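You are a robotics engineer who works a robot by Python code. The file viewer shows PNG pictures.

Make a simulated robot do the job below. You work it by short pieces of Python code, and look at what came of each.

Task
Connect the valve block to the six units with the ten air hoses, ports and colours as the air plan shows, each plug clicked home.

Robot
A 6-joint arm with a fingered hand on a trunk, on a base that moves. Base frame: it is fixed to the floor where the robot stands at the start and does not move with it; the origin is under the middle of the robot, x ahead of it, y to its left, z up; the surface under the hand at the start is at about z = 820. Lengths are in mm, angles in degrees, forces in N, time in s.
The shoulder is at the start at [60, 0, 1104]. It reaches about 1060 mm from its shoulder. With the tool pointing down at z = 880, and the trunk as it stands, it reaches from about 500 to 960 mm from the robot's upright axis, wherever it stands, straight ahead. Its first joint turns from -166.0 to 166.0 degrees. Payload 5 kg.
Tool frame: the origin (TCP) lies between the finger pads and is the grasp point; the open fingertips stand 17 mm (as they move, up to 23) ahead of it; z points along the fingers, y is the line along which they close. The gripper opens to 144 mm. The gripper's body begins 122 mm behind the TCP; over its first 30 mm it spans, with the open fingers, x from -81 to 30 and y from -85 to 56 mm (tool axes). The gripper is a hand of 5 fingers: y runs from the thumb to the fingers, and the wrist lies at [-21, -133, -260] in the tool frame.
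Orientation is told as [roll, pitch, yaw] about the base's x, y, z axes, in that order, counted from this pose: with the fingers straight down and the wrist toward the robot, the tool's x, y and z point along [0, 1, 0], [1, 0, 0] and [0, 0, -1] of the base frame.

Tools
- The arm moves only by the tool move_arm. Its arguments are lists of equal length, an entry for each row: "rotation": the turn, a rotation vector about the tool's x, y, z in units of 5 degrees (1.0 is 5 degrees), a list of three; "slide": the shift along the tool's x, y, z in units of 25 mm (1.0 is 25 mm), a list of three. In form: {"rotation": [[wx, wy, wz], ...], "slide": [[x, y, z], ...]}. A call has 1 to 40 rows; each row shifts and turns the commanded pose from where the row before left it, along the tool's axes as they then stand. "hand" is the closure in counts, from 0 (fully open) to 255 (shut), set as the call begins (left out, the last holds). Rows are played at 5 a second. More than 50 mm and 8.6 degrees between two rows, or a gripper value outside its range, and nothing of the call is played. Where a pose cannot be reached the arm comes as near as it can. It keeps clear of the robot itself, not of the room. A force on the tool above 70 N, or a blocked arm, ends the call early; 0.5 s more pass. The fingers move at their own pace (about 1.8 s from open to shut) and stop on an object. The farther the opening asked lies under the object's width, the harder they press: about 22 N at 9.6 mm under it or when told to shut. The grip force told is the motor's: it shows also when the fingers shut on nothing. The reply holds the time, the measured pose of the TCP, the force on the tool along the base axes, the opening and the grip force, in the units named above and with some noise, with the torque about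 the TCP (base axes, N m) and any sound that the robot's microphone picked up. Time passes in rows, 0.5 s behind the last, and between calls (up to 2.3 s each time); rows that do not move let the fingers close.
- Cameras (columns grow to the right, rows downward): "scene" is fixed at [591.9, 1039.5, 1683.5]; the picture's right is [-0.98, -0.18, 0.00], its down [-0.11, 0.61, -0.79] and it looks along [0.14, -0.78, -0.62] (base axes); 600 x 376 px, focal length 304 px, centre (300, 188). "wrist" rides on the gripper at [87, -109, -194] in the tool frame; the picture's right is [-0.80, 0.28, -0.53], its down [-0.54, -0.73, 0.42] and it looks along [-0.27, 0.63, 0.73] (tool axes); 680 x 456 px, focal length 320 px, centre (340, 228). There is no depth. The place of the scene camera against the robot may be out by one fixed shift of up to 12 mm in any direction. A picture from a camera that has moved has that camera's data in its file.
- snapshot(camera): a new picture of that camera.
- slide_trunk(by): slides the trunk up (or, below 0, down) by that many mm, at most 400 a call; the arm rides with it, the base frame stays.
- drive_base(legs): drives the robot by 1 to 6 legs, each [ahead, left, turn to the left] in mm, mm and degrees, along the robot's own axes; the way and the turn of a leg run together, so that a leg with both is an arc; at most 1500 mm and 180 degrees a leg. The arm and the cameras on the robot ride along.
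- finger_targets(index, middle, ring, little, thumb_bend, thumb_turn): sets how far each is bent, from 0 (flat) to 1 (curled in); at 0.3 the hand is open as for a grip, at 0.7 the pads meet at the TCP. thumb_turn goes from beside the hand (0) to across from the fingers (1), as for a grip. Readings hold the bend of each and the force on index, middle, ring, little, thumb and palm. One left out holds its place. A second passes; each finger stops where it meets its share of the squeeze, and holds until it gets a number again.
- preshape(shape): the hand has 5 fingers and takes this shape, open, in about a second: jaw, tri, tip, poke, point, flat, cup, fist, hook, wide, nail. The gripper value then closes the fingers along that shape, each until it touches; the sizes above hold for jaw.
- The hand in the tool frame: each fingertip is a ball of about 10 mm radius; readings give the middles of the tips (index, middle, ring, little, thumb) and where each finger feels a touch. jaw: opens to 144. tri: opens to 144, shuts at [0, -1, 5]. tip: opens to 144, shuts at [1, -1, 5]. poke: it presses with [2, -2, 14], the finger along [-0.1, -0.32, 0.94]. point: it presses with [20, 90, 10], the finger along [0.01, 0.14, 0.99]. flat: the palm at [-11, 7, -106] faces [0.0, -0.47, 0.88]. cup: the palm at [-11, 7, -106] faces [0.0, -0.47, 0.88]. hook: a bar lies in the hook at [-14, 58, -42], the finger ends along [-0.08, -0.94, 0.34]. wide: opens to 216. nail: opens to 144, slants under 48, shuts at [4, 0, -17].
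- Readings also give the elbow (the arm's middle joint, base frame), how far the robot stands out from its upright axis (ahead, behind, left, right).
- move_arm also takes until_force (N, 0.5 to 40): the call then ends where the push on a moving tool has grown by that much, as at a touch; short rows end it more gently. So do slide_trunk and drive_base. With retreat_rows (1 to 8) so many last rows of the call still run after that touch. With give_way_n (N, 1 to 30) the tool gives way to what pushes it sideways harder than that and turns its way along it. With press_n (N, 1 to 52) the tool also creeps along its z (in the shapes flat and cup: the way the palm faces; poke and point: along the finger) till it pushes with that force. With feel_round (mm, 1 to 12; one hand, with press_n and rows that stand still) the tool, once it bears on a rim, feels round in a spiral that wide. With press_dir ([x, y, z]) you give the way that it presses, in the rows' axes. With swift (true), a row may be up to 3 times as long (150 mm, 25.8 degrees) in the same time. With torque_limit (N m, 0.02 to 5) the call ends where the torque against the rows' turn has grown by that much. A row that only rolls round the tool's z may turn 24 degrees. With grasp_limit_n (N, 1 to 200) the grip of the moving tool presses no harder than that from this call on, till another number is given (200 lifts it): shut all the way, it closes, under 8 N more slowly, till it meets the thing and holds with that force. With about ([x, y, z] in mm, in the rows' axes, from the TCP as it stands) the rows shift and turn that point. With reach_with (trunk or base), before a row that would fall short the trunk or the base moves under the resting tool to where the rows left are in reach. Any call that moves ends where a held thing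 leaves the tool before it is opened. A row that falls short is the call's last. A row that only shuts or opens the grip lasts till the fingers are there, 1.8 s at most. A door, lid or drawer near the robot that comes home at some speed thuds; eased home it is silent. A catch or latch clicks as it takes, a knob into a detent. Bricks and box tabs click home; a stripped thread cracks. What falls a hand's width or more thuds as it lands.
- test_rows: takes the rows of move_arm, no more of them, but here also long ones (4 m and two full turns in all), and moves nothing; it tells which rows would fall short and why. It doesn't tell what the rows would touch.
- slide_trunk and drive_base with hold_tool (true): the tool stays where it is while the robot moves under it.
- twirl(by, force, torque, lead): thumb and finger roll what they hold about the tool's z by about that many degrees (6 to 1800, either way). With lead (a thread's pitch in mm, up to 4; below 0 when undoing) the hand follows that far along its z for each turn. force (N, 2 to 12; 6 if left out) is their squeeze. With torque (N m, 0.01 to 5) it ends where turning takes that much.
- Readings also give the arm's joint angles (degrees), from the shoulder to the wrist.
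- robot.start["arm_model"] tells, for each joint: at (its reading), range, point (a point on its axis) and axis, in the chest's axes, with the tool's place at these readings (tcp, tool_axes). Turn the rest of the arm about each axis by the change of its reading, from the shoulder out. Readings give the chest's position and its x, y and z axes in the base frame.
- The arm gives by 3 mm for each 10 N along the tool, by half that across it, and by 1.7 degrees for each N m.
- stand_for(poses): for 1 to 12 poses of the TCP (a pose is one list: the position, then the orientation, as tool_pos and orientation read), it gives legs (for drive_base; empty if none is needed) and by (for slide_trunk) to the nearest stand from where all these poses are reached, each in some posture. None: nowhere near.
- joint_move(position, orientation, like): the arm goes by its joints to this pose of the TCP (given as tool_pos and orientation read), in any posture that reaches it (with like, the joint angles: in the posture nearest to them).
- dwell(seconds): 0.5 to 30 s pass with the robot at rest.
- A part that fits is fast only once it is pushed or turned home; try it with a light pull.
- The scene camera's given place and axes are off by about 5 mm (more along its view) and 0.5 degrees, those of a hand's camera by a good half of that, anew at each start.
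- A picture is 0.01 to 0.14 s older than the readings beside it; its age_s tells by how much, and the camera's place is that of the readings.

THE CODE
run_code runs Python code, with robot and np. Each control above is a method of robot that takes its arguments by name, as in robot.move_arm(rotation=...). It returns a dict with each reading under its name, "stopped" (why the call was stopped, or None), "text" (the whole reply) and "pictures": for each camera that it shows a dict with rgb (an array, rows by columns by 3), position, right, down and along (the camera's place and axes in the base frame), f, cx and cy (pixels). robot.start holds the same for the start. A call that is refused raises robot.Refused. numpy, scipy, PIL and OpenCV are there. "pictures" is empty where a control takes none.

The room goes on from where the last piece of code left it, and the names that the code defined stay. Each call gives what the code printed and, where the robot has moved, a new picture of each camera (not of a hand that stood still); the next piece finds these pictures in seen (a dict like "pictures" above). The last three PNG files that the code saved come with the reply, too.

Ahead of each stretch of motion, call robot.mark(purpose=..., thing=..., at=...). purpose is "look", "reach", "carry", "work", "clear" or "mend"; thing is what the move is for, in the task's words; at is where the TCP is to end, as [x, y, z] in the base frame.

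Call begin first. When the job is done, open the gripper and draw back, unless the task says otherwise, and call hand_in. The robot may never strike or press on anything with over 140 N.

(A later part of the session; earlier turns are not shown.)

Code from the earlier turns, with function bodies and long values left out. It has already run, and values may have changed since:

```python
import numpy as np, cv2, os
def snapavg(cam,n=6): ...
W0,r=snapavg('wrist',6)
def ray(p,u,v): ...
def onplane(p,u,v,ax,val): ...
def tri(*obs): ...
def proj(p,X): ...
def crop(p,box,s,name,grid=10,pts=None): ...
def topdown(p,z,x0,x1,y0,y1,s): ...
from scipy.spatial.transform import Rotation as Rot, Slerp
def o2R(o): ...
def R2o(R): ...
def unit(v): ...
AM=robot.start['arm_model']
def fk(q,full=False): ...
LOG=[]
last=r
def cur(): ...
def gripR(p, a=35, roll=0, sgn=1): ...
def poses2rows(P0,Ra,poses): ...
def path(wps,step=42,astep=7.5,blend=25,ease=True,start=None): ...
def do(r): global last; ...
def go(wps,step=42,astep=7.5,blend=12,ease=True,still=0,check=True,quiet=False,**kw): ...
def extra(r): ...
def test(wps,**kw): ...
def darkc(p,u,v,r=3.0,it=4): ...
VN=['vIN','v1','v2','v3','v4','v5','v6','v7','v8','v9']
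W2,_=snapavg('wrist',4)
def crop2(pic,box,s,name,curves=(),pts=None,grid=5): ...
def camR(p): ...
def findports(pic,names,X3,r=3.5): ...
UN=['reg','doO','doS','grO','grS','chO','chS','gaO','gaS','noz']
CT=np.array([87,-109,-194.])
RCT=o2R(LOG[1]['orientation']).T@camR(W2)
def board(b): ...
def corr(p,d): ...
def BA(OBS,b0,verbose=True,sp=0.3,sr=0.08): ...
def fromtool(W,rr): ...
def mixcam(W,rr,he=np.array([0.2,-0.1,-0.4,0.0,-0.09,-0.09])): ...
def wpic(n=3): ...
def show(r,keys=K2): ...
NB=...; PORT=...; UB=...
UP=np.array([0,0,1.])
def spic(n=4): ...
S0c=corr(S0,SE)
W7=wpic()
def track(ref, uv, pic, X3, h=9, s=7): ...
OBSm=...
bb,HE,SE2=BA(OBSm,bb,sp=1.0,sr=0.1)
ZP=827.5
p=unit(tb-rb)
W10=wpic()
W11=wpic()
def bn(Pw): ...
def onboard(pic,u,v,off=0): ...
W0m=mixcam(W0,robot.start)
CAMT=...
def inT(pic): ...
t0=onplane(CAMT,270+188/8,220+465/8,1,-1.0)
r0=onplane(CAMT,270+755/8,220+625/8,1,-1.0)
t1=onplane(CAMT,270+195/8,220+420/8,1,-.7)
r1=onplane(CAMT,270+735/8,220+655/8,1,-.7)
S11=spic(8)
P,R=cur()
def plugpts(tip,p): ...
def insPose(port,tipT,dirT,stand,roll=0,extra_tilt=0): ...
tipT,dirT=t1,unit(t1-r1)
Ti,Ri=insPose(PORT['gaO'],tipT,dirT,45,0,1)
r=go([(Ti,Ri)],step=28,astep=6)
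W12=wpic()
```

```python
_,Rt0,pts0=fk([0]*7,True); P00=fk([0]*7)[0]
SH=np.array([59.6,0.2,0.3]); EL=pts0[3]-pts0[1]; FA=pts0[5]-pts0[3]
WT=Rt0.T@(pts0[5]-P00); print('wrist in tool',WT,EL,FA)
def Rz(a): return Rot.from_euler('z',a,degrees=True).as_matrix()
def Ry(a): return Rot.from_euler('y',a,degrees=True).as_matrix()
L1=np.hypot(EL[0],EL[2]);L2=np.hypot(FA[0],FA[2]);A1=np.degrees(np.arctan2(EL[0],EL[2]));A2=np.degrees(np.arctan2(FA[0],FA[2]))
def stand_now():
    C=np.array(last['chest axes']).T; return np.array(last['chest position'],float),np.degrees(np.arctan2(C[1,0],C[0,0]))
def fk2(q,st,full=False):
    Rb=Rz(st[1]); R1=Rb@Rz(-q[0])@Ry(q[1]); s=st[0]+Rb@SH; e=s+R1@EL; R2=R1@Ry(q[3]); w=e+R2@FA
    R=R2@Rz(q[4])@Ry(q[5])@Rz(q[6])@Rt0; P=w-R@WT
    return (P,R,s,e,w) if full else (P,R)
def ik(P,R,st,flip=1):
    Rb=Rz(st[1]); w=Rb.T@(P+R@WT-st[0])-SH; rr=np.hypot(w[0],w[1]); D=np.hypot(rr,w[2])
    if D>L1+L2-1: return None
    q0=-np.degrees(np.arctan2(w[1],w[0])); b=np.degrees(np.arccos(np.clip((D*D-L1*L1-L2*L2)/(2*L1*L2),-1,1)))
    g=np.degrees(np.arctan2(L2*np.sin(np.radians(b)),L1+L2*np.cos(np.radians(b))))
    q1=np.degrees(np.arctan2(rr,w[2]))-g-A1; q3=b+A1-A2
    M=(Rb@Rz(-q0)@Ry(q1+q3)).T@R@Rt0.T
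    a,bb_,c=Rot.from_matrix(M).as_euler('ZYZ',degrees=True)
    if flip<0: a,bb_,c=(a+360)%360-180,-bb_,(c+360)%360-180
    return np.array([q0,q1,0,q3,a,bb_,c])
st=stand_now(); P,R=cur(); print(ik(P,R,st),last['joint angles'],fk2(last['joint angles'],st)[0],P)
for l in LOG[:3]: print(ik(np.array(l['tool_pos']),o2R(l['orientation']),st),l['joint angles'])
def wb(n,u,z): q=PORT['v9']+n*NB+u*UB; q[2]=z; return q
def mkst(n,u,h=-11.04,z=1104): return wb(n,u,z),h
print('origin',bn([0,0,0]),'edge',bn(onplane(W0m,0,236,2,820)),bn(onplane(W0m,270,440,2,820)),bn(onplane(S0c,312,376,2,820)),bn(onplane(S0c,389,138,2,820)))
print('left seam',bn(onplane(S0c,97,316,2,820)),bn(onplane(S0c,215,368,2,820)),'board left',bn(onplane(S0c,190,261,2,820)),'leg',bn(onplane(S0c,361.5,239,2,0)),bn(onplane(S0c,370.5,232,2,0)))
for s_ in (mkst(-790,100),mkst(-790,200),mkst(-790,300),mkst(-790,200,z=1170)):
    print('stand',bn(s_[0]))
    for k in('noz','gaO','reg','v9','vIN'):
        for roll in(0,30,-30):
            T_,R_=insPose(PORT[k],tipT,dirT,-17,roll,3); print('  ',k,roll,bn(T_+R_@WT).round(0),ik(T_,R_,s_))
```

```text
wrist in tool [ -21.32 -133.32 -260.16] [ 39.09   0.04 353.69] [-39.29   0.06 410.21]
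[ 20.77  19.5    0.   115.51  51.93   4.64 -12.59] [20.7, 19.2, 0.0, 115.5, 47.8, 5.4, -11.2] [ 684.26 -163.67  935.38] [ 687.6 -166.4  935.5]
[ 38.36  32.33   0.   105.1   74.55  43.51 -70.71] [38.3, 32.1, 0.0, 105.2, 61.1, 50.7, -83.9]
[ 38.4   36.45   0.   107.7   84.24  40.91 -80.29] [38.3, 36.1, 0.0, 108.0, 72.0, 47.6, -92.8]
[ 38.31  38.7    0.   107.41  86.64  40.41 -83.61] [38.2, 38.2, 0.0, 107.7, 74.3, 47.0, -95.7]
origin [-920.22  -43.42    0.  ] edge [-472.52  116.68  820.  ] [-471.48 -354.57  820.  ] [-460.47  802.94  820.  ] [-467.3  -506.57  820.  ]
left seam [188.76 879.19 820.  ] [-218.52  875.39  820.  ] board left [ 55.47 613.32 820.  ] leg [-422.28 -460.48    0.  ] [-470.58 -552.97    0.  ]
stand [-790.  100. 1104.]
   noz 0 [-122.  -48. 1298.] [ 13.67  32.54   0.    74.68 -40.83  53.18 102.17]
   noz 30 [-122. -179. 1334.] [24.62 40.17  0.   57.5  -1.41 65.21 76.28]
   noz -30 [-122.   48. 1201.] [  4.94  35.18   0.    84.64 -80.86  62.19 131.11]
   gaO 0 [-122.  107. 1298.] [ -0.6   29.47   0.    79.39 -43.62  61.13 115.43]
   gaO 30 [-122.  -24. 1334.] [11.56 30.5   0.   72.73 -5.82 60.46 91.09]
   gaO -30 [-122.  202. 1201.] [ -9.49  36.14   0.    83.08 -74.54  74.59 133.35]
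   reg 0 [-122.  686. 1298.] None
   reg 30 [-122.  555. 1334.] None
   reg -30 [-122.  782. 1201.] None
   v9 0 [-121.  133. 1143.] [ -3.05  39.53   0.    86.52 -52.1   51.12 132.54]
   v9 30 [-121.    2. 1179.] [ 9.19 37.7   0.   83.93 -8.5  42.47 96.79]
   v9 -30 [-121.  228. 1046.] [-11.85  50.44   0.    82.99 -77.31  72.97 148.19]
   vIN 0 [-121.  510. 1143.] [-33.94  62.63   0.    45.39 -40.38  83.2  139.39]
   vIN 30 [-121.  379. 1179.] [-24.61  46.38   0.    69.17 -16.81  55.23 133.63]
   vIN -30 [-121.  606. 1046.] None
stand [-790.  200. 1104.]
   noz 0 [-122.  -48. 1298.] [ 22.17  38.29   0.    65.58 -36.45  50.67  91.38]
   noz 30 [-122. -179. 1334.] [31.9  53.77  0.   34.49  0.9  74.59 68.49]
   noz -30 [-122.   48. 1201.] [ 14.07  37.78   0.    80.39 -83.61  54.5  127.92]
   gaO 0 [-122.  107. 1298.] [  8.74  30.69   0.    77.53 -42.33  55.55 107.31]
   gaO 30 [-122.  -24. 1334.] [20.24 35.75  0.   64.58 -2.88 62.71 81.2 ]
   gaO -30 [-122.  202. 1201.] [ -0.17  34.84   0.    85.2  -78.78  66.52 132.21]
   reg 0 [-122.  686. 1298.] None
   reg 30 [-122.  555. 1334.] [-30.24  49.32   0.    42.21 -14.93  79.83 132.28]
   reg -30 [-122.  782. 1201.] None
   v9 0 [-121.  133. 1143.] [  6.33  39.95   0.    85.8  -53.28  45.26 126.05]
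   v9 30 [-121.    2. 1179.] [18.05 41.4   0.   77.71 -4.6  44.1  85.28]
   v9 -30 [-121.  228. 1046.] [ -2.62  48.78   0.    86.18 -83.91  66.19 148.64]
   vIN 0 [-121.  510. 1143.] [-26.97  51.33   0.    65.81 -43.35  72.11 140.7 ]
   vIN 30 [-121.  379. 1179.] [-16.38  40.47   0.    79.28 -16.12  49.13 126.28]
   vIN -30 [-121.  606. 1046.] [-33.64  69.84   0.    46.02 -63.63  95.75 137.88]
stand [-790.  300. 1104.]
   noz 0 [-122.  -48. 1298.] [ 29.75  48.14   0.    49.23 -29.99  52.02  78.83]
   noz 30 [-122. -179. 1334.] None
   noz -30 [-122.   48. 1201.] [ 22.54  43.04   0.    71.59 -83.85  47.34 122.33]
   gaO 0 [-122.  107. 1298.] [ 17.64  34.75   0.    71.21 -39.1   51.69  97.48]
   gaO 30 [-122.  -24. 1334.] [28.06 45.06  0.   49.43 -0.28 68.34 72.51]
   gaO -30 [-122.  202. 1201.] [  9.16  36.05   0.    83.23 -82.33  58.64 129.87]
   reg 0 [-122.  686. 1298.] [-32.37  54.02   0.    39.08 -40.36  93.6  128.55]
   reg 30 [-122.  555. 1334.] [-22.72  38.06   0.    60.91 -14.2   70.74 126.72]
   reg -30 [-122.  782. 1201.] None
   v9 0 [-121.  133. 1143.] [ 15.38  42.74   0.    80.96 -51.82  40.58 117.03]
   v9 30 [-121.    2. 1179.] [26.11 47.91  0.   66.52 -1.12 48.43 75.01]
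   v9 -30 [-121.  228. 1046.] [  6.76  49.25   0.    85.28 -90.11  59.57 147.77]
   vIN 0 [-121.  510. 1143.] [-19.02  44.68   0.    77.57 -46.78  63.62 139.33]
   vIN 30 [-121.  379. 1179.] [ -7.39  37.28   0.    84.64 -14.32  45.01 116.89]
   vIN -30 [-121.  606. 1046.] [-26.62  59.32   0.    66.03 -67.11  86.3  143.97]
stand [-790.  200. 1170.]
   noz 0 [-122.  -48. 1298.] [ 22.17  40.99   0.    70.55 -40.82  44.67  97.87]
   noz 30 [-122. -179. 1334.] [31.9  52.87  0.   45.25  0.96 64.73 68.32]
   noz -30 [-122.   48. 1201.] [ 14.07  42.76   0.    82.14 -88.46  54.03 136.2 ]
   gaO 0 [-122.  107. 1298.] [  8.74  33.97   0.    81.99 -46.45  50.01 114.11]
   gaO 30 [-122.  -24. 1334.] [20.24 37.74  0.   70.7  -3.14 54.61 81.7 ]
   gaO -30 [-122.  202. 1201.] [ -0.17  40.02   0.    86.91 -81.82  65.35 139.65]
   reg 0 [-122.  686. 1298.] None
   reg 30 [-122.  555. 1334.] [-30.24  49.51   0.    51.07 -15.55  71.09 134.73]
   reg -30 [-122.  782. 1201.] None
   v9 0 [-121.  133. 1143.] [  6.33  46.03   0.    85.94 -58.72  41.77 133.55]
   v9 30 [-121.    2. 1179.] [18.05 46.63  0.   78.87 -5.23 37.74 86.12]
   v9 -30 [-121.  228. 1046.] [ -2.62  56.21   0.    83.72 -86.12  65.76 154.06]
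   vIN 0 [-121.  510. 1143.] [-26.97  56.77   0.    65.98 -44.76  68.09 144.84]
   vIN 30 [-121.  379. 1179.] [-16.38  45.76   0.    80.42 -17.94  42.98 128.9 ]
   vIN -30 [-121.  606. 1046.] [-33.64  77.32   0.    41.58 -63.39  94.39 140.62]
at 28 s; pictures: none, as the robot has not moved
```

```python
def axes_at(q):
    R=np.eye(3);out=[]
    for i in range(7):
        a=np.array(AM['axis'][i]); out.append(R@a)
        if np.linalg.norm(a)>.5: R=R@Rot.from_rotvec(unit(a)*np.radians(q[i]-AM['at'][i])).as_matrix()
    return np.array(out)
AX=axes_at([0]*7); print(AX)
A5=unit([0,np.sign(AX[5,1])*0.8660,0.5])
def R5(a): return Rot.from_rotvec(A5*np.radians(a)).as_matrix()
def fk2(q,st,full=False):
    Rb=Rz(st[1]); R1=Rb@Rz(-q[0])@Ry(q[1]); s=st[0]+Rb@SH; e=s+R1@EL; R2=R1@Ry(q[3]); w=e+R2@FA
    R=R2@Rz(q[4])@R5(q[5])@Rz(q[6])@Rt0; P=w-R@WT
    return (P,R,s,e,w) if full else (P,R)
def wrap(a): return (a+180)%360-180
def ik(P,R,st,flip=1):
    Rb=Rz(st[1]); w=Rb.T@(P+R@WT-st[0])-SH; rr=np.hypot(w[0],w[1]); D=np.hypot(rr,w[2])
    if D>L1+L2-1: return None
    q0=-np.degrees(np.arctan2(w[1],w[0])); b=np.degrees(np.arccos(np.clip((D*D-L1*L1-L2*L2)/(2*L1*L2),-1,1)))
    g=np.degrees(np.arctan2(L2*np.sin(np.radians(b)),L1+L2*np.cos(np.radians(b))))
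    q1=np.degrees(np.arctan2(rr,w[2]))-g-A1; q3=b+A1-A2
    M=(Rb@Rz(-q0)@Ry(q1+q3)).T@R@Rt0.T
    c5=(M[2,2]-.25)/.75
    if c5<-1: return None
    q5=flip*np.degrees(np.arccos(np.clip(c5,-1,1))); v=R5(q5)[:,2]
    q4=wrap(np.degrees(np.arctan2(M[1,2],M[0,2])-np.arctan2(v[1],v[0])))
    N=(Rz(q4)@R5(q5)).T@M; q6=np.degrees(np.arctan2(N[1,0],N[0,0]))
    return np.array([q0,q1,0,q3,q4,q5,q6])
st=stand_now(); P,R=cur(); print(ik(P,R,st),last['joint angles'],fk2(last['joint angles'],st)[0],P)
for l in LOG[:3]: print(ik(np.array(l['tool_pos']),o2R(l['orientation']),st),l['joint angles'])
for s_ in (mkst(-770,200),):
    print('stand',bn(s_[0]))
    for k in('noz','gaO','reg','v9','vIN'):
        for roll in(0,30):
            T_,R_=insPose(PORT[k],tipT,dirT,-17,roll,3); print('  ',k,roll,bn(T_+R_@WT).round(0),ik(T_,R_,s_),ik(T_,R_,s_,-1))
    def hdg(h): return NB*np.cos(np.radians(h))+UB*np.sin(np.radians(h))
    for n_,u_ in((-300,0),(-300,300),(-300,550)):
        for h in range(-180,180,30):
            R_=gripR(hdg(h),22); print(n_,u_,h,ik(wb(n_,u_,816),R_,s_),ik(wb(n_,u_,816),R_,s_,-1))
```

```text
[[ 0.   -0.   -1.  ]
 [-0.    1.   -0.  ]
 [ 0.    0.    0.  ]
 [-0.    1.   -0.  ]
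 [-0.    0.    1.  ]
 [-0.    0.87  0.5 ]
 [-0.    0.    1.  ]]
[ 20.77  19.5    0.   115.51  50.59   5.35 -13.93] [20.7, 19.2, 0.0, 115.5, 47.8, 5.4, -11.2] [ 687.88 -166.15  938.26] [ 687.6 -166.4  935.5]
[ 38.36  32.33   0.   105.1   61.23  50.68 -84.03] [38.3, 32.1, 0.0, 105.2, 61.1, 50.7, -83.9]
[ 38.4   36.45   0.   107.7   71.8   47.6  -92.73] [38.3, 36.1, 0.0, 108.0, 72.0, 47.6, -92.8]
[ 38.31  38.7    0.   107.41  74.37  47.01 -95.88] [38.2, 38.2, 0.0, 107.7, 74.3, 47.0, -95.7]
stand [-770.  200. 1104.]
   noz 0 [-122.  -48. 1298.] [ 22.84  34.77   0.    71.19 -52.36  56.75  77.23] [ 22.84  34.77   0.    71.19 157.87 -56.75 -72.54]
   noz 30 [-122. -179. 1334.] [ 32.77  47.94   0.    44.56 -22.82  83.42  43.48] [  32.77   47.94    0.     44.56 -154.79  -83.42  -88.48]
   gaO 0 [-122.  107. 1298.] [  9.03  27.36   0.    82.57 -60.24  63.36  91.34] [  9.03  27.36   0.    82.57 154.05 -63.36 -54.37]
   gaO 30 [-122.  -24. 1334.] [ 20.87  32.12   0.    70.26 -22.46  71.31  60.88] [  20.87   32.12    0.     70.26 -162.99  -71.31  -79.65]
   reg 0 [-122.  686. 1298.] None None
   reg 30 [-122.  555. 1334.] [-31.08  44.44   0.    50.46 -42.46  91.63 106.78] [ -31.08   44.44    0.     50.46 -168.01  -91.63  -18.78]
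   v9 0 [-121.  133. 1143.] [  6.54  37.13   0.    90.62 -68.42  51.2  114.75] [  6.54  37.13   0.    90.62 138.52 -51.2  -38.31]
   v9 30 [-121.    2. 1179.] [ 18.62  38.41   0.    82.75 -17.35  48.92  71.99] [  18.62   38.41    0.     82.75 -171.72  -48.92  -82.39]
   vIN 0 [-121.  510. 1143.] [-27.75  48.18   0.    71.41 -67.94  83.98 118.77] [-27.75  48.18   0.    71.41 160.52 -83.98 -12.77]
   vIN 30 [-121.  379. 1179.] [-16.9   37.5    0.    84.26 -31.4   55.22 112.97] [-16.9   37.5    0.    84.26 177.91 -55.22 -37.72]
-300 0 -180 [  32.3    50.33    0.     82.63  -11.56  102.75 -155.75] [  32.3    50.33    0.     82.63 -127.49 -102.75   88.32]
-300 0 -150 [  23.95   51.55    0.     80.29  -28.8   109.41 -174.21] [  23.95   51.55    0.     80.29 -138.33 -109.41   76.25]
-300 0 -120 [ 15.8   48.12   0.    86.85 -41.17 104.75 172.27] [  15.8    48.12    0.     86.85 -155.23 -104.75   58.21]
-300 0 -90 [  8.68  41.24   0.   100.   -50.49  91.25 165.07] [   8.68   41.24    0.    100.   -176.35  -91.25   39.21]
-300 0 -60 [  3.92  32.67   0.   116.4  -61.68  73.36 163.16] [  3.92  32.67   0.   116.4  159.17 -73.36  24.01]
-300 0 -30 [  3.98  24.04   0.   132.92 -81.48  54.67 166.97] [  3.98  24.04   0.   132.92 127.5  -54.67  15.96]
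-300 0 0 [  12.85   17.43    0.    145.58 -120.15   39.01  179.72] [ 12.85  17.43   0.   145.58  79.94 -39.01  19.81]
-300 0 30 [  30.62   15.8     0.    148.69  176.51   30.95 -155.75] [ 30.62  15.8    0.   148.69  12.28 -30.95  40.02]
-300 0 60 [  44.85   20.24    0.    140.21  108.33   34.65 -128.68] [ 44.85  20.24   0.   140.21 -53.94 -34.65  69.05]
-300 0 90 [  48.88   28.16    0.    125.05   61.4    49.41 -118.82] [ 48.88  28.16   0.   125.05 -92.69 -49.41  87.09]
-300 0 120 [  46.18   36.96    0.    108.18   31.5    68.57 -124.04] [  46.18   36.96    0.    108.18 -110.85  -68.57   93.61]
-300 0 150 [  40.05   44.92    0.     92.97    8.64   87.59 -137.54] [  40.05   44.92    0.     92.97 -120.14  -87.59   93.68]
-300 300 -180 [   3.64   38.89    0.    104.49   16.85   78.95 -134.34] [   3.64   38.89    0.    104.49 -118.39  -78.95   90.42]
-300 300 -150 [  -4.25   44.74    0.     93.31   -3.42   94.12 -149.67] [  -4.25   44.74    0.     93.31 -126.92  -94.12   86.83]
-300 300 -120 [ -12.97   47.15    0.     88.71  -21.03  102.87 -166.74] [ -12.97   47.15    0.     88.71 -136.85 -102.87   77.44]
-300 300 -90 [-21.76  45.37   0.    92.09 -34.88 102.06 178.98] [ -21.76   45.37    0.     92.09 -151.44 -102.06   62.42]
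-300 300 -60 [-29.84  39.98   0.   102.42 -45.45  92.27 170.13] [ -29.84   39.98    0.    102.42 -170.48  -92.27   45.09]
-300 300 -30 [-36.1   32.32   0.   117.07 -56.4   76.95 166.63] [-36.1   32.32   0.   117.07 166.95 -76.95  29.98]
-300 300 0 [-38.49  23.88   0.   133.25 -73.61  59.73 168.62] [-38.49  23.88   0.   133.25 138.44 -59.73  20.66]
-300 300 30 [ -32.89   16.39    0.    147.56 -106.46   44.37  178.15] [-32.89  16.39   0.   147.56  96.59 -44.37  21.2 ]
-300 300 60 [ -15.37   12.75    0.    154.49 -163.49   35.21 -163.28] [-15.37  12.75   0.   154.49  34.54 -35.21  34.75]
-300 300 90 [   3.6    15.47    0.    149.31  128.63   34.59 -139.65] [  3.6   15.47   0.   149.31 -33.68 -34.59  58.04]
-300 300 120 [  10.95   22.59    0.    135.72   75.27   44.63 -124.38] [ 10.95  22.59   0.   135.72 -81.53 -44.63  78.81]
-300 300 150 [   9.47   31.02    0.    119.57   41.13   61.2  -124.48] [   9.47   31.02    0.    119.57 -105.93  -61.2    88.47]
-300 550 -180 [ -22.31   43.57    0.     95.55   33.4    68.22 -114.57] [ -22.31   43.57    0.     95.55 -109.19  -68.22  102.85]
-300 550 -150 [ -26.85   53.76    0.     76.08    9.29   92.3  -130.42] [ -26.85   53.76    0.     76.08 -115.72  -92.3   104.57]
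-300 550 -120 [ -33.35   62.32    0.     59.8   -14.03  114.51 -153.35] [ -33.35   62.32    0.     59.8  -118.3  -114.51  102.38]
-300 550 -90 [ -40.66   65.86    0.     53.07  -35.98  127.98 -179.11] [ -40.66   65.86    0.     53.07 -124.58 -127.98   92.29]
-300 550 -60 [-47.95  61.91   0.    60.57 -48.64 123.39 163.75] [ -47.95   61.91    0.     60.57 -142.9  -123.39   69.5 ]
-300 550 -30 [-54.36  53.18   0.    77.18 -54.38 105.78 156.53] [ -54.36   53.18    0.     77.18 -167.46 -105.78   43.44]
-300 550 0 [-58.75  42.96   0.    96.7  -61.14  83.7  154.3 ] [-58.75  42.96   0.    96.7  167.11 -83.7   22.55]
-300 550 30 [-59.22  33.16   0.   115.46 -74.72  60.83 156.23] [-59.22  33.16   0.   115.46 138.   -60.83   8.95]
-300 550 60 [ -53.12   25.61    0.    129.93 -103.21   39.69  165.66] [-53.12  25.61   0.   129.93  97.25 -39.69   6.12]
-300 550 90 [ -40.01   22.73    0.    135.44 -160.81   24.86 -166.19] [-40.01  22.73   0.   135.44  31.77 -24.86  26.39]
-300 550 120 [ -27.19   25.95    0.    129.28  117.19   27.01 -121.84] [-27.19  25.95   0.   129.28 -49.11 -27.01  71.85]
-300 550 150 [ -21.54   33.7     0.    114.44   64.5    45.09 -108.09] [-21.54  33.7    0.   114.44 -92.05 -45.09  95.36]
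at 28 s; pictures: none, as the robot has not moved
```

```python
LIM=np.array(AM['range'])
def okq(q,m=3): return q is not None and all(LIM[i,0]+m<=q[i]<=LIM[i,1]-m for i in(0,1,3,4,5,6))
P,R=cur(); st=stand_now(); s1=mkst(-830,250,z=st[0][2])
for t in np.linspace(0,1,6):
    s_=(st[0]*(1-t)+s1[0]*t,st[1]*(1-t)+s1[1]*t); print(t,ik(P,R,s_),ik(P,R,s_,-1))
for z in(1104,1170):
  s1=mkst(-830,250,z=z)
  for k,roll in(('gaO',0),('gaO',15),('gaO',30),('vIN',30),('v4',30),('v9',30),('reg',20),('doO',20),('noz',0)):
    T_,R_=insPose(PORT[k],tipT,dirT,-17,roll,3); print(z,k,roll,ik(T_,R_,s1))
```

```text
0.0 [ 20.77  19.5    0.   115.51  50.59   5.35 -13.93] [  20.77   19.5     0.    115.51 -126.73   -5.35  168.75]
0.2 [ 25.76  18.9    0.   116.4   67.13  10.41 -38.25] [  25.76   18.9     0.    116.4  -107.65  -10.41  146.96]
0.4 [ 30.77  19.27   0.   115.85  67.99  16.05 -47.23] [  30.77   19.27    0.    115.85 -103.95  -16.05  140.84]
0.6000000000000001 [ 35.57  20.58   0.   113.89  64.96  21.75 -52.19] [  35.57   20.58    0.    113.89 -104.06  -21.75  138.78]
0.8 [ 39.99  22.79   0.   110.55  60.58  27.39 -55.44] [  39.99   22.79    0.    110.55 -105.53  -27.39  138.45]
1.0 [ 43.87  25.81   0.   105.86  55.65  32.96 -57.65] [  43.87   25.81    0.    105.86 -107.52  -32.96  139.19]
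1104 gaO 0 [ 12.48  39.71   0.    63.27 -57.57  67.07  81.59]
1104 gaO 15 [ 17.67  42.84   0.    54.43 -39.34  72.76  66.57]
1104 gaO 30 [ 22.93  49.25   0.    42.33 -26.36  84.66  53.42]
1104 vIN 30 [-11.24  44.94   0.    71.66 -30.18  59.61 103.52]
1104 v4 30 [  3.42  42.98   0.    75.02 -24.53  54.67  88.5 ]
1104 v9 30 [ 20.95  51.17   0.    60.81 -19.03  59.68  65.1 ]
1104 reg 20 None
1104 doO 20 [-21.11  46.54   0.    47.53 -51.02  94.18  95.08]
1104 noz 0 [ 24.67  51.77   0.    42.99 -49.81  66.68  64.32]
1170 gaO 0 [ 12.48  42.29   0.    68.38 -58.99  60.05  90.03]
1170 gaO 15 [ 17.67  44.36   0.    61.13 -38.03  63.34  72.96]
1170 gaO 30 [ 22.93  49.45   0.    51.17 -22.43  73.37  57.81]
1170 vIN 30 [-11.24  49.95   0.    72.88 -29.47  52.41 107.84]
1170 v4 30 [  3.42  48.11   0.    76.21 -23.61  47.29  92.32]
1170 v9 30 [ 20.95  55.83   0.    62.2  -17.17  52.45  67.72]
1170 reg 20 [-28.38  59.95   0.    33.34 -53.64  98.9   99.51]
1170 doO 20 [-21.11  47.38   0.    55.3  -47.9   83.99 102.64]
1170 noz 0 [ 24.67  52.9    0.    50.23 -50.59  58.23  72.69]
at 28 s; pictures: none, as the robot has not moved
```

```python
def drive_to(n,u,h=-11.04,hold=False):
    x,y,hd=last['robot x, y, heading']; tg=wb(n,u,0); th=wrap(h-hd)
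    d=Rz(-(hd+th/2))@(tg-np.array([x,y,0])); k=1 if abs(th)<.01 else np.radians(th)/(2*np.sin(np.radians(th)/2))
    kw={'hold_tool':True} if hold else {}
    r=do(robot.drive_base(legs=[[float(d[0]*k),float(d[1]*k),float(th)]],**kw)); show(r); print('  base',r['robot x, y, heading'],bn([*r['robot x, y, heading'][:2],0]),r['joint angles'],extra(r)); return r
# spheres of hand, camera and wrist in the tool frame (nail shape)
HS=[((4,14,-17),10),((4,-16,-17),12),((4,38,-26),11),((4,-42,-26),14),((4,55,-55),13),((4,-55,-65),18),((0,-45,-105),28),((10,25,-105),20),
    ((-13,28,-40),11),((-36,25,-50),11),((-55,20,-62),11),((-13,50,-58),12),((-38,48,-66),12),((-60,40,-76),12),((-60,15,-110),22),((-21,-25,-135),45),((-21,-65,-175),42),
    ((95,-120,-207),30),((45,-110,-205),22),((-21,-133,-260),60)]
def boxd(p,lo,hi): return np.linalg.norm(np.maximum(np.maximum(np.array(lo)-p,p-np.array(hi)),0))
def clearance(P,R,skip=0,q=None,st=None):
    best=(1e9,None); S=[(P+R@np.array(c),r,i) for i,(c,r) in enumerate(HS) if i>=skip]
    if q is not None:
        _,_,s,e,w=fk2(q,st,True); S+=[(e+(w-e)*t,55,'fore') for t in(0,.25,.5,.75)]
    for c,r,i in S:
        b=bn(c)
        for nm,d in(('table',boxd(b,(-470,-2000,700),(400,2000,820.5))),('board',boxd(b,(55,-245,820),(75,615,1500))),('units',boxd(b,(0,-217,1023),(55,592,1126))),('block',boxd(b,(0,-27,889),(55,405,1000)))):
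            if d-r<best[0]: best=(round(d-r,1),(nm,i))
    return best
def jpath(wps,st=None,flip=1,step=40,astep=7.5,jstep=16,start=None):
    # waypoints: (P,R) straight, (P,R,'j') through the joints
    st=st or stand_now(); P,R=start or cur(); dense=[]
    for w in wps:
        Pn,Rn=np.asarray(w[0],float),w[1]
        if len(w)>2:
            qa,qb=ik(P,R,st,flip),ik(Pn,Rn,st,flip); assert qb is not None,'out of reach'
            Pa,Pb=fk2(qa,st)[0],fk2(qb,st)[0]
            for t in np.linspace(0,1,13)[1:]:
                Pq,Rq=fk2(qa*(1-t)+qb*t,st)
                dense.append(((P*(1-t)+Pn*t) if w[2]=='o' else Pq,Rq))
        else: dense.append((Pn,Rn))
        P,R=Pn,Rn
    return dense
def check(ps,st=None,flip=1,skip=0,verbose=True):
    st=st or stand_now(); qs=[ik(P,R,st,flip) for P,R in ps]
    if any(q is None for q in qs): print('CHECK: out of reach at',[i for i,q in enumerate(qs) if q is None]); return False
    qs=np.array(qs); cl=[clearance(P,R,skip,q,st) for (P,R),q in zip(ps,qs)]; i=int(np.argmin([c[0] for c in cl]))
    ok=all(okq(q,1) for q in qs) and np.abs(qs[:,5]).min()>12 and (len(qs)<2 or np.abs(np.diff(qs,axis=0)).max()<30)
    if verbose or not ok: print('CHECK',ok,len(ps),'rows; qmin',qs.min(0).round(0),'qmax',qs.max(0).round(0),'dq',np.abs(np.diff(qs,axis=0)).max().round(0) if len(qs)>1 else 0,'clear',cl[i],'row',i)
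    return ok
def mv(wps,step=40,astep=7.5,blend=12,skip=0,dry=False,ease=True,**kw):
    d=jpath(wps); ps=path(d,step,astep,blend,ease); ok=check(ps,skip=skip)
    P,R=cur(); rot,sl=poses2rows(P,R,ps); t=robot.test_rows(rotation=rot,slide=sl)['text'].split('\n')[0]
    if not t.startswith('every row'): print('TEST:',t); ok=False
    if dry: return ok
    assert ok,'not played'
    return go(d,step=step,astep=astep,blend=blend,ease=ease,**kw)
r=drive_to(-820,240,hold=True)
W13=wpic()
Ti,Ri=insPose(PORT['gaO'],tipT,dirT,45,15,1)
mv([(Ti,Ri,'o')],step=28,astep=6,dry=True)
crop2(inT(W13),(200,190,400,350),6,'a.png',plugpts(tipT,dirT))
o=findports(W13,VN,PORT,r=4); print({k:(np.array(o[k])-proj(W13,PORT[k])).round(1) for k in o})
```

```text
clock: 34.9 | tool_pos: [686.5, -166.6, 935.7] | orientation: [26.9, 2.9, -48.6] | force: [0.0, 0.0, -1.4] | wrist_torque: [0.0, 0.0, 0.01] | grip_width: 6.2 | gripper_force: 9.9 | finger forces: [9.5, 0.0, 0.0, 0.1, 9.2, 0.0] | fingertips: [[4.7, 13.1, -15.9], [-12.3, -2.7, -84.0], [-36.2, -5.8, -93.7], [-52.0, -8.4, -100.8], [4.4, -16.4, -18.2]] | touch: [[2.1, 5.9, -10.1], None, None, None, [1.7, -8.7, -11.0]]
  base [148.4, 258.6, -10.8] [-824.08  238.81    0.  ] [43.7, 23.7, 0.0, 108.6, 56.4, 32.1, -58.4] 
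CHECK True 13 rows; qmin [ 19.  25.   0.  74. -38.  35. -51.] qmax [ 43.  32.   0. 105.  50.  66.  69.] dq 13.0 clear (np.float64(68.7), ('units', 1)) row 12
{'v6': array([-1.3,  0.1]), 'v7': array([-1.4,  0.1]), 'v8': array([-1.2, -0. ]), 'v9': array([-1.2, -0.1])}
at 35 s; pictures: scene, wrist, a.png
```

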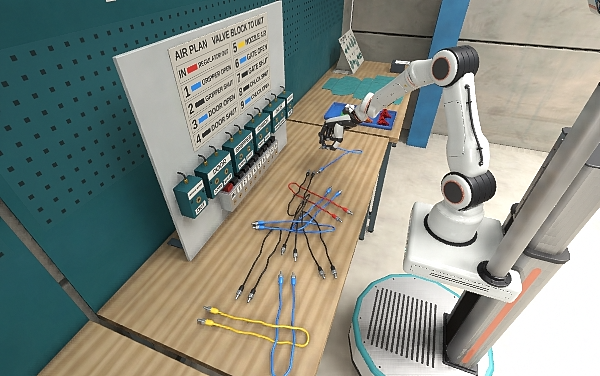

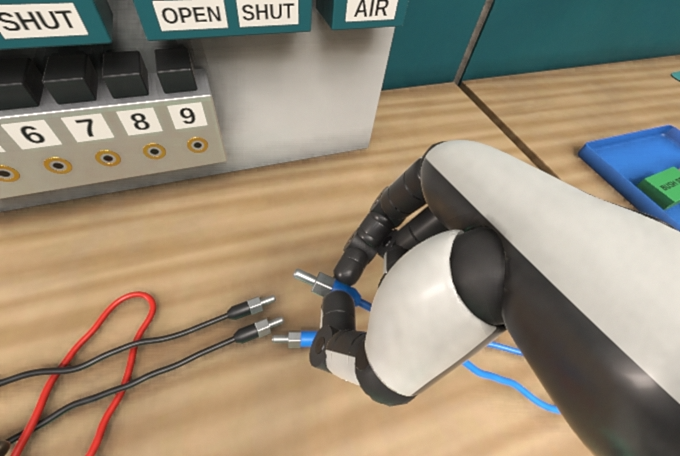

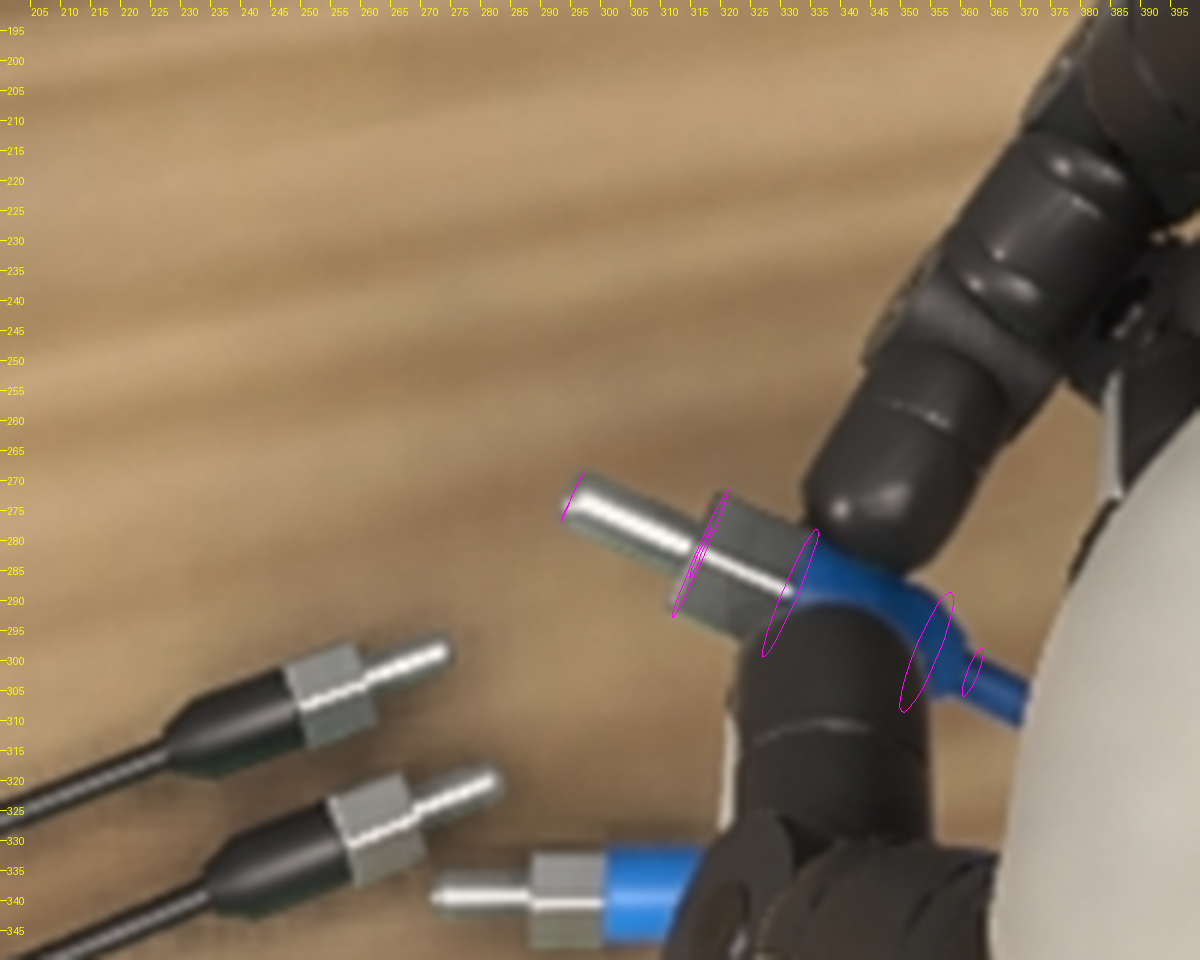

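```python
Ti,Ri=insPose(PORT['gaO'],tipT,dirT,60,15,1)
r=mv([(Ti,Ri,'o')],step=28,astep=6); print(r['joint angles'])
W14=wpic()
crop2(inT(W14),(130,150,400,400),5,'a.png',plugpts(tipT,dirT),pts=[proj(W14,PORT[k]) for k in PORT])
```

```text
CHECK True 13 rows; qmin [ 19.  25.   0.  77. -38.  35. -51.] qmax [ 43.  30.   0. 105.  50.  65.  69.] dq 13.0 clear (np.float64(83.7), ('units', 1)) row 12
clock: 38.7 | tool_pos: [813.7, -137.7, 1057.8] | orientation: [16.8, 15.0, -101.1] | force: [-0.6, -0.4, 0.2] | wrist_torque: [0.02, 0.0, 0.02] | grip_width: 6.4 | gripper_force: 9.8 | finger forces: [9.9, 0.1, 0.0, 0.0, 9.4, 0.0] | fingertips: [[4.7, 13.1, -15.9], [-12.3, -2.7, -84.0], [-34.7, -6.4, -92.9], [-52.0, -8.4, -100.8], [4.7, -15.0, -17.9]] | touch: [[2.0, 5.7, -10.0], None, None, None, [2.0, -8.3, -11.2]]
[19.1, 27.6, 0.0, 77.7, -38.0, 64.9, 69.6]
at 39 s; pictures: scene, wrist, a.png
```

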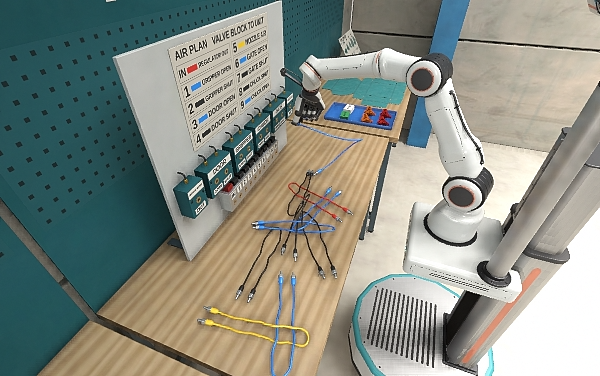

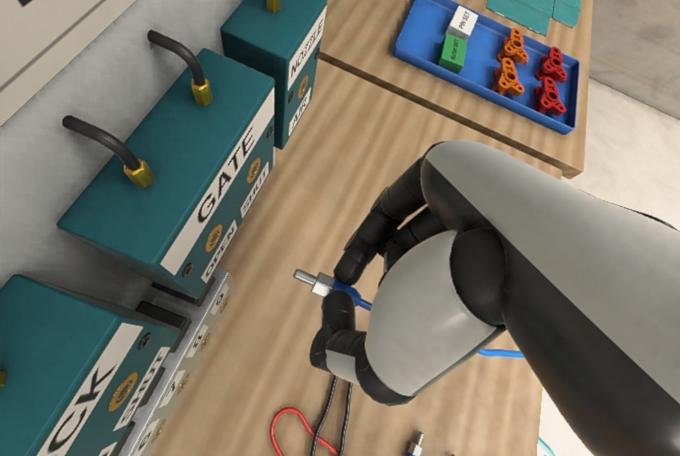

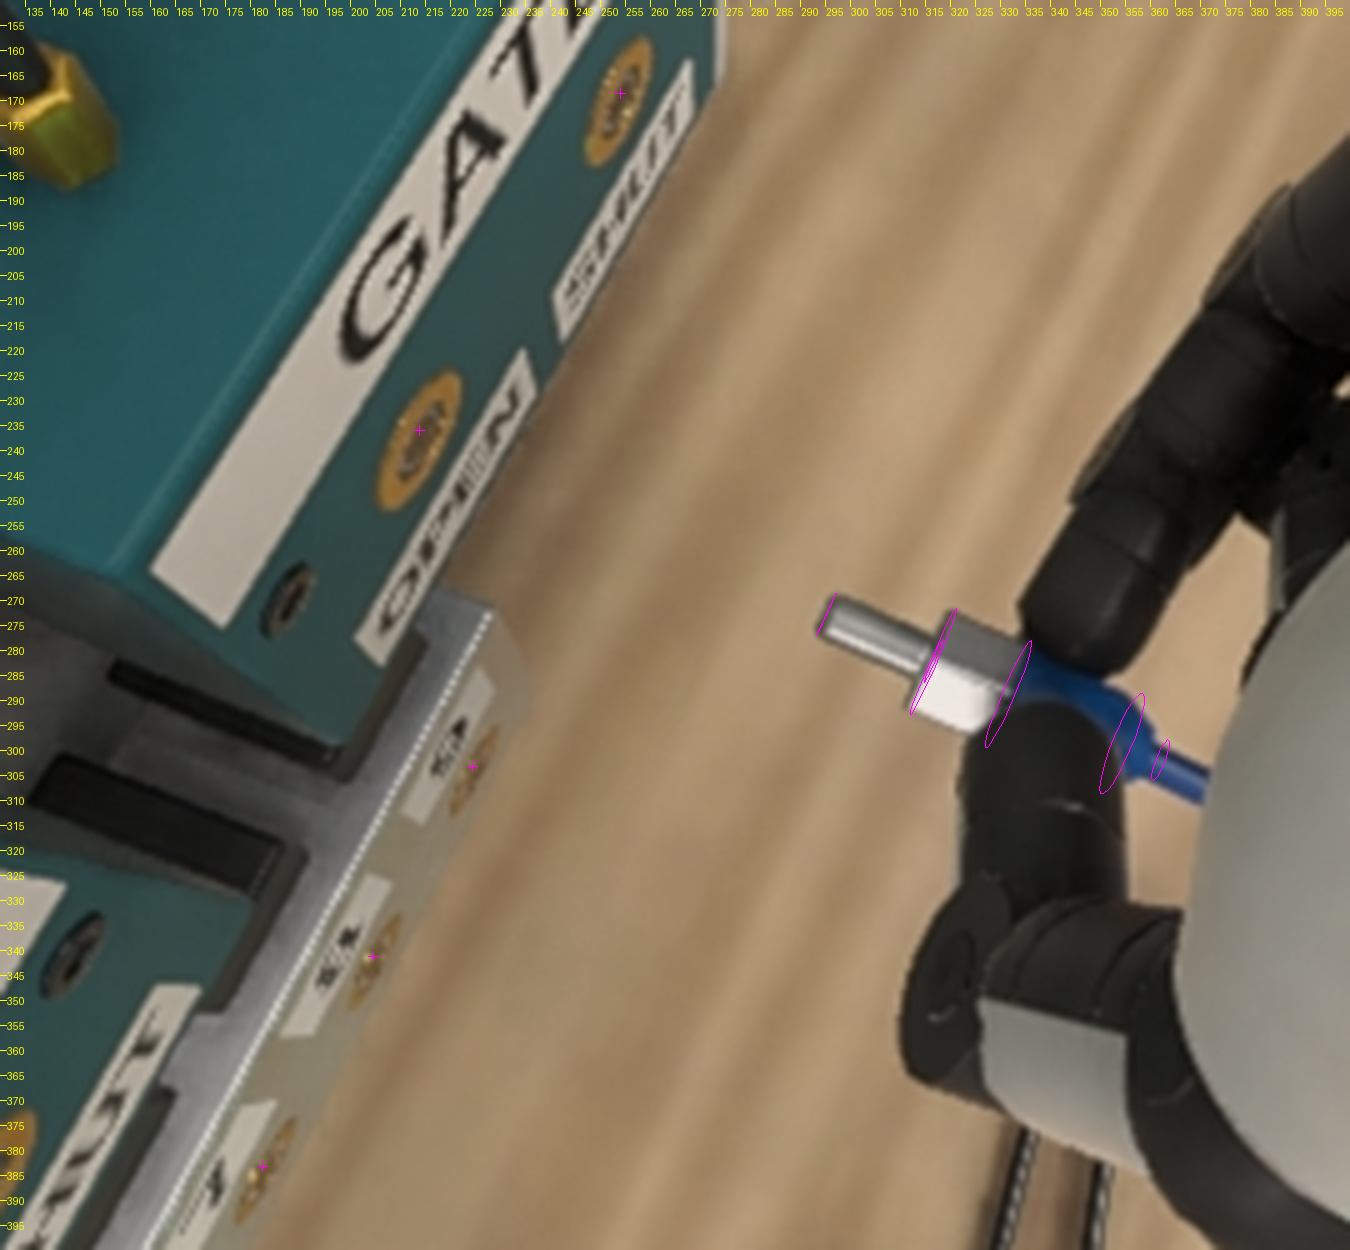

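```python
def ringfit(pic,X3,s=6,ro=10.0,ri=5.6):
    u0=proj(pic,X3); up=4
    th=np.linspace(0,2*np.pi,48,endpoint=False); cir=lambda r_: proj(pic,X3+r_*(np.outer(np.cos(th),UB)+np.outer(np.sin(th),UP)))-u0
    h=int(np.ceil(np.abs(cir(ro+4)).max()))+1
    if not(h<u0[0]<680-h and h<u0[1]<456-h): return None,0
    N=2*h*up+1; t=np.zeros((N,N),np.float32); m=np.zeros((N,N),np.float32)
    f=lambda r_:((cir(r_)+h)*up*16).round().astype(np.int32)
    cv2.fillPoly(t,[f(ro)],1,cv2.LINE_AA,4); cv2.fillPoly(t,[f(ri)],0,cv2.LINE_AA,4); cv2.fillPoly(m,[f(ro+4)],1,cv2.LINE_AA,4)
    t=cv2.GaussianBlur(t,(0,0),2.5)
    g=pic['rgb'].astype(np.float32); g=(g[...,0]-g[...,2])/(g.sum(-1)+60)
    gx,gy=np.meshgrid(np.arange(-h-s,h+s+.01,1/up),np.arange(-h-s,h+s+.01,1/up))
    im=cv2.remap(g,(u0[0]+gx-.5).astype(np.float32),(u0[1]+gy-.5).astype(np.float32),cv2.INTER_CUBIC,borderMode=cv2.BORDER_REPLICATE)
    c=cv2.matchTemplate(im,t,cv2.TM_CCOEFF_NORMED,mask=(m>.5).astype(np.float32)); c[~np.isfinite(c)]=0; j,i=np.unravel_index(c.argmax(),c.shape)
    return (u0[0]+i/up-s,u0[1]+j/up-s),float(c.max())
def rings(pic,thr=0.72,skip=(),s=6):
    o={}
    for k in PORT:
        if k in skip or (PORT[k]-pic['position'])@pic['along']<50: continue
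        uv,c=ringfit(pic,PORT[k],s)
        if uv is not None and c>thr: o[k]=uv; print('   ',k,(np.array(uv)-proj(pic,PORT[k])).round(1),round(c,2),end='')
    print(); return o
_=rings(W7)
o13=rings(W13); o14=rings(W14,0.6)
def sub(o): return {k:v for k,v in o.items() if k in VN+UN}
OBSA=[(t,p_,{k:v for k,v in o.items() if k!='b1b_tip' or i<4}) for i,(t,p_,o) in enumerate(OBSm)]
OBSA=[(t,p_,sub(o)) for t,p_,o in OBSA]+[('w',W13['raw'],o13),('w',W14['raw'],o14)]
bb,HE,SE2=BA(OBSA,bb,sp=0.7,sr=0.1)
S14=spic(8); P,R=cur()
crop2(S14,(265,45,385,215),7,'b.png',[np.array([P+R@tipT,P+R@(tipT-52*dirT)])],pts=[proj(S14,W14['position'])],grid=10)
```

```text
v8 [-0.2  0.2] 0.93    v9 [-0.2  0.5] 0.95
    v6 [-1.2  0. ] 0.94    v7 [-1.2  0. ] 0.93    v8 [-1.2  0. ] 0.94    v9 [-1.2  0. ] 0.94
    v6 [1. 1.] 0.75    v7 [0.8 1. ] 0.69    v8 [0.5 1. ] 0.7    v9 [0.5 0.8] 0.77    chS [0.5 2. ] 0.84    gaO [0. 2.] 0.81    gaS [0.  1.8] 0.79    noz [0. 1.] 0.7
rms [0.06, 0.03, 0.04, 0.12, 0.05, 0.09, 0.04, 0.04, 0.06, 0.03, 0.08]
b [ 911.54 -132.43  916.45   -0.19   41.92    0.05  154.59  552.88  453.16  393.62  293.    234.25  134.35   74.18  -25.75  -85.85 -180.78] -10.903936984358948
sd [0.78 0.68 1.1  0.   0.11 0.35 0.48 2.26 2.26 2.27 2.32 2.38 2.49 0.32 0.3  0.35 0.53]
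he [ 0.19 -0.25 -1.18  0.01 -0.13 -0.15] [0.62 0.7  1.26 0.09 0.09 0.11]
se [ 0.95  9.69 -2.54 -0.62  0.13  0.12] [5.37 4.49 4.77 0.19 0.22 0.2 ]
vn [[ 0.06  0.33 -0.01 -0.04  0.01  0.05]
 [-0.34 -0.02 -0.45 -0.02  0.04  0.05]
 [ 0.18  0.3   0.52  0.04 -0.05 -0.02]
 [-0.   -0.   -0.    0.   -0.    0.  ]
 [ 0.18  0.05  0.68  0.01 -0.06 -0.01]
 [ 0.32  0.08  0.42  0.01 -0.03 -0.04]
 [-0.15 -0.63 -0.43 -0.02  0.04 -0.02]
 [-0.22  0.17 -0.31  0.02  0.02  0.03]
 [-0.07  0.1   0.07  0.01 -0.01  0.02]
 [-0.43 -0.46 -0.23 -0.01  0.02 -0.01]
 [ 0.48 -0.04 -0.14  0.04 -0.02 -0.01]]
at 39 s; pictures: b.png
```

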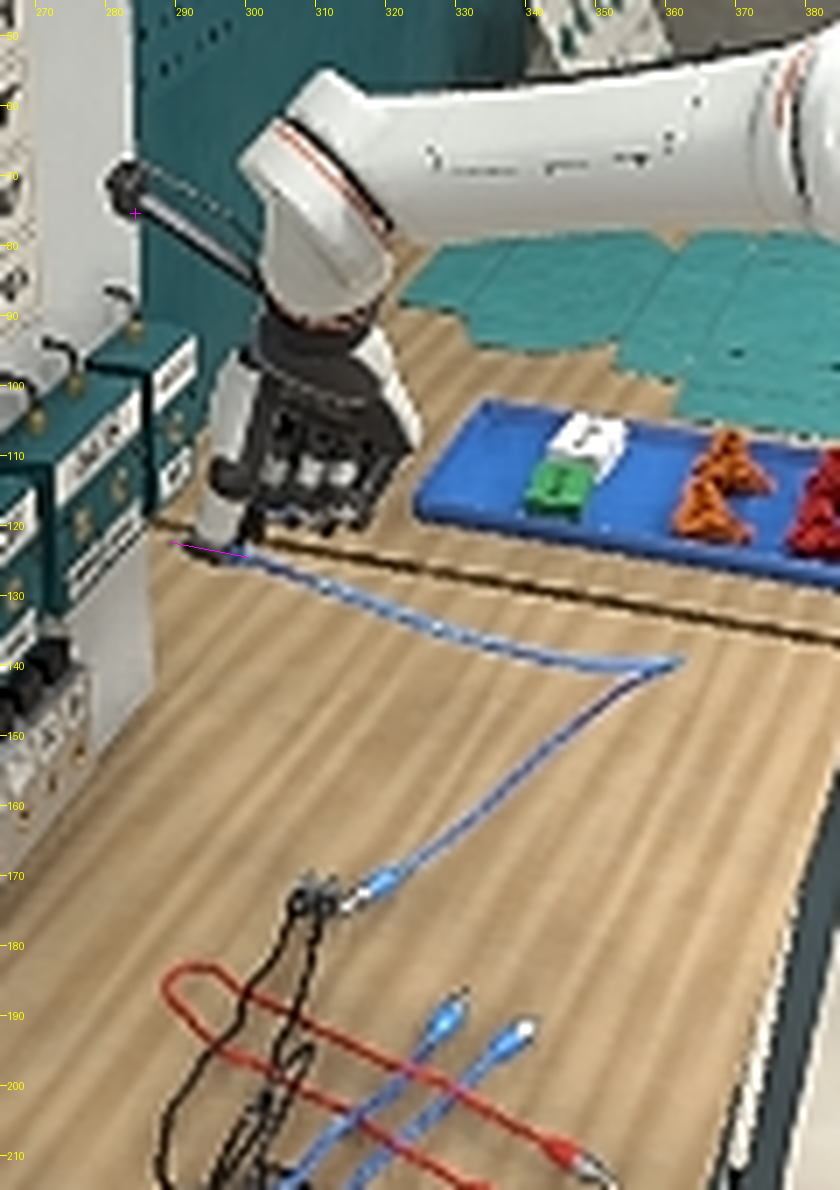

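```python
def setboard(b,he):
    global PORT,NB,UB,HEu,CAMT
    PORT,NB,UB=board(b); HEu=np.array(he)
    CAMT=corr({'position':CT,'right':RCT[:,0],'down':RCT[:,1],'along':RCT[:,2],'f':W0['f'],'cx':340,'cy':228},HEu)
setboard(bb,HE); SE=SE2
def wpic(n=3):
    W,_=snapavg('wrist',n); q=mixcam(W,last,HEu); q['raw']=mixcam(W,last,None); q['P'],q['R']=cur(); return q
HS[17]=((92,-114,-203),18); HS[18]=((50,-110,-203),10)
t1=onplane(CAMT,294.4,272.5,1,-1.0); r1=onplane(CAMT,361.6,302.2,1,-1.0); tipT,dirT=t1,unit(t1-r1); print(tipT,dirT,np.linalg.norm(t1-r1))
robot.mark(purpose='work',thing='blue hose plug into GATE OPEN',at=insPose(PORT['gaO'],tipT,dirT,-17,15,1)[0].round().tolist())
Ti,Ri=insPose(PORT['gaO'],tipT,dirT,5,15,0)
r=mv([(Ti,Ri)],step=20)
W15=wpic(); o15=rings(W15,0.5)
P,R=cur(); print('tip',bn(P+R@tipT)-bn(PORT['gaO']))
crop2(inT(W15),(250,220,380,330),9,'a.png',plugpts(tipT,dirT),pts=[proj(W15,PORT[k]) for k in PORT])
S15=spic(8); crop2(S15,(262,105,302,135),25,'b.png',[np.array([P+R@tipT,P+R@(tipT-52*dirT)])],pts=[proj(S15,PORT['gaO'])],grid=10)
```

```text
[36.49 -1.   -1.45] [0.96 0.   0.26] 51.84130037215971
CHECK True 4 rows; qmin [ 18.  29.   0.  61. -40.  66.  65.] qmax [ 19.  38.   0.  75. -38.  74.  69.] dq 6.0 clear (np.float64(28.4), ('units', 1)) row 3
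clock: 40.2 | tool_pos: [869.1, -149.0, 1059.4] | orientation: [15.2, 15.2, -101.0] | force: [-0.4, -0.5, -1.1] | wrist_torque: [0.02, -0.01, 0.0] | grip_width: 6.3 | gripper_force: 10.0 | finger forces: [10.5, 0.1, 0.1, 0.0, 10.0, 0.0] | fingertips: [[4.7, 13.1, -15.9], [-11.8, -3.8, -82.8], [-34.7, -6.4, -92.9], [-52.0, -8.4, -100.8], [4.7, -15.0, -17.9]] | touch: [[1.9, 6.4, -10.0], None, None, None, [2.4, -7.5, -10.8]]
    v8 [1.  3.8] 0.64    v9 [4.2 0.5] 0.52    gaS [-0.2 -0.8] 0.57
tip [-3.76 -0.52 -0.8 ]
at 42 s; pictures: scene, wrist, a.png, b.png
```

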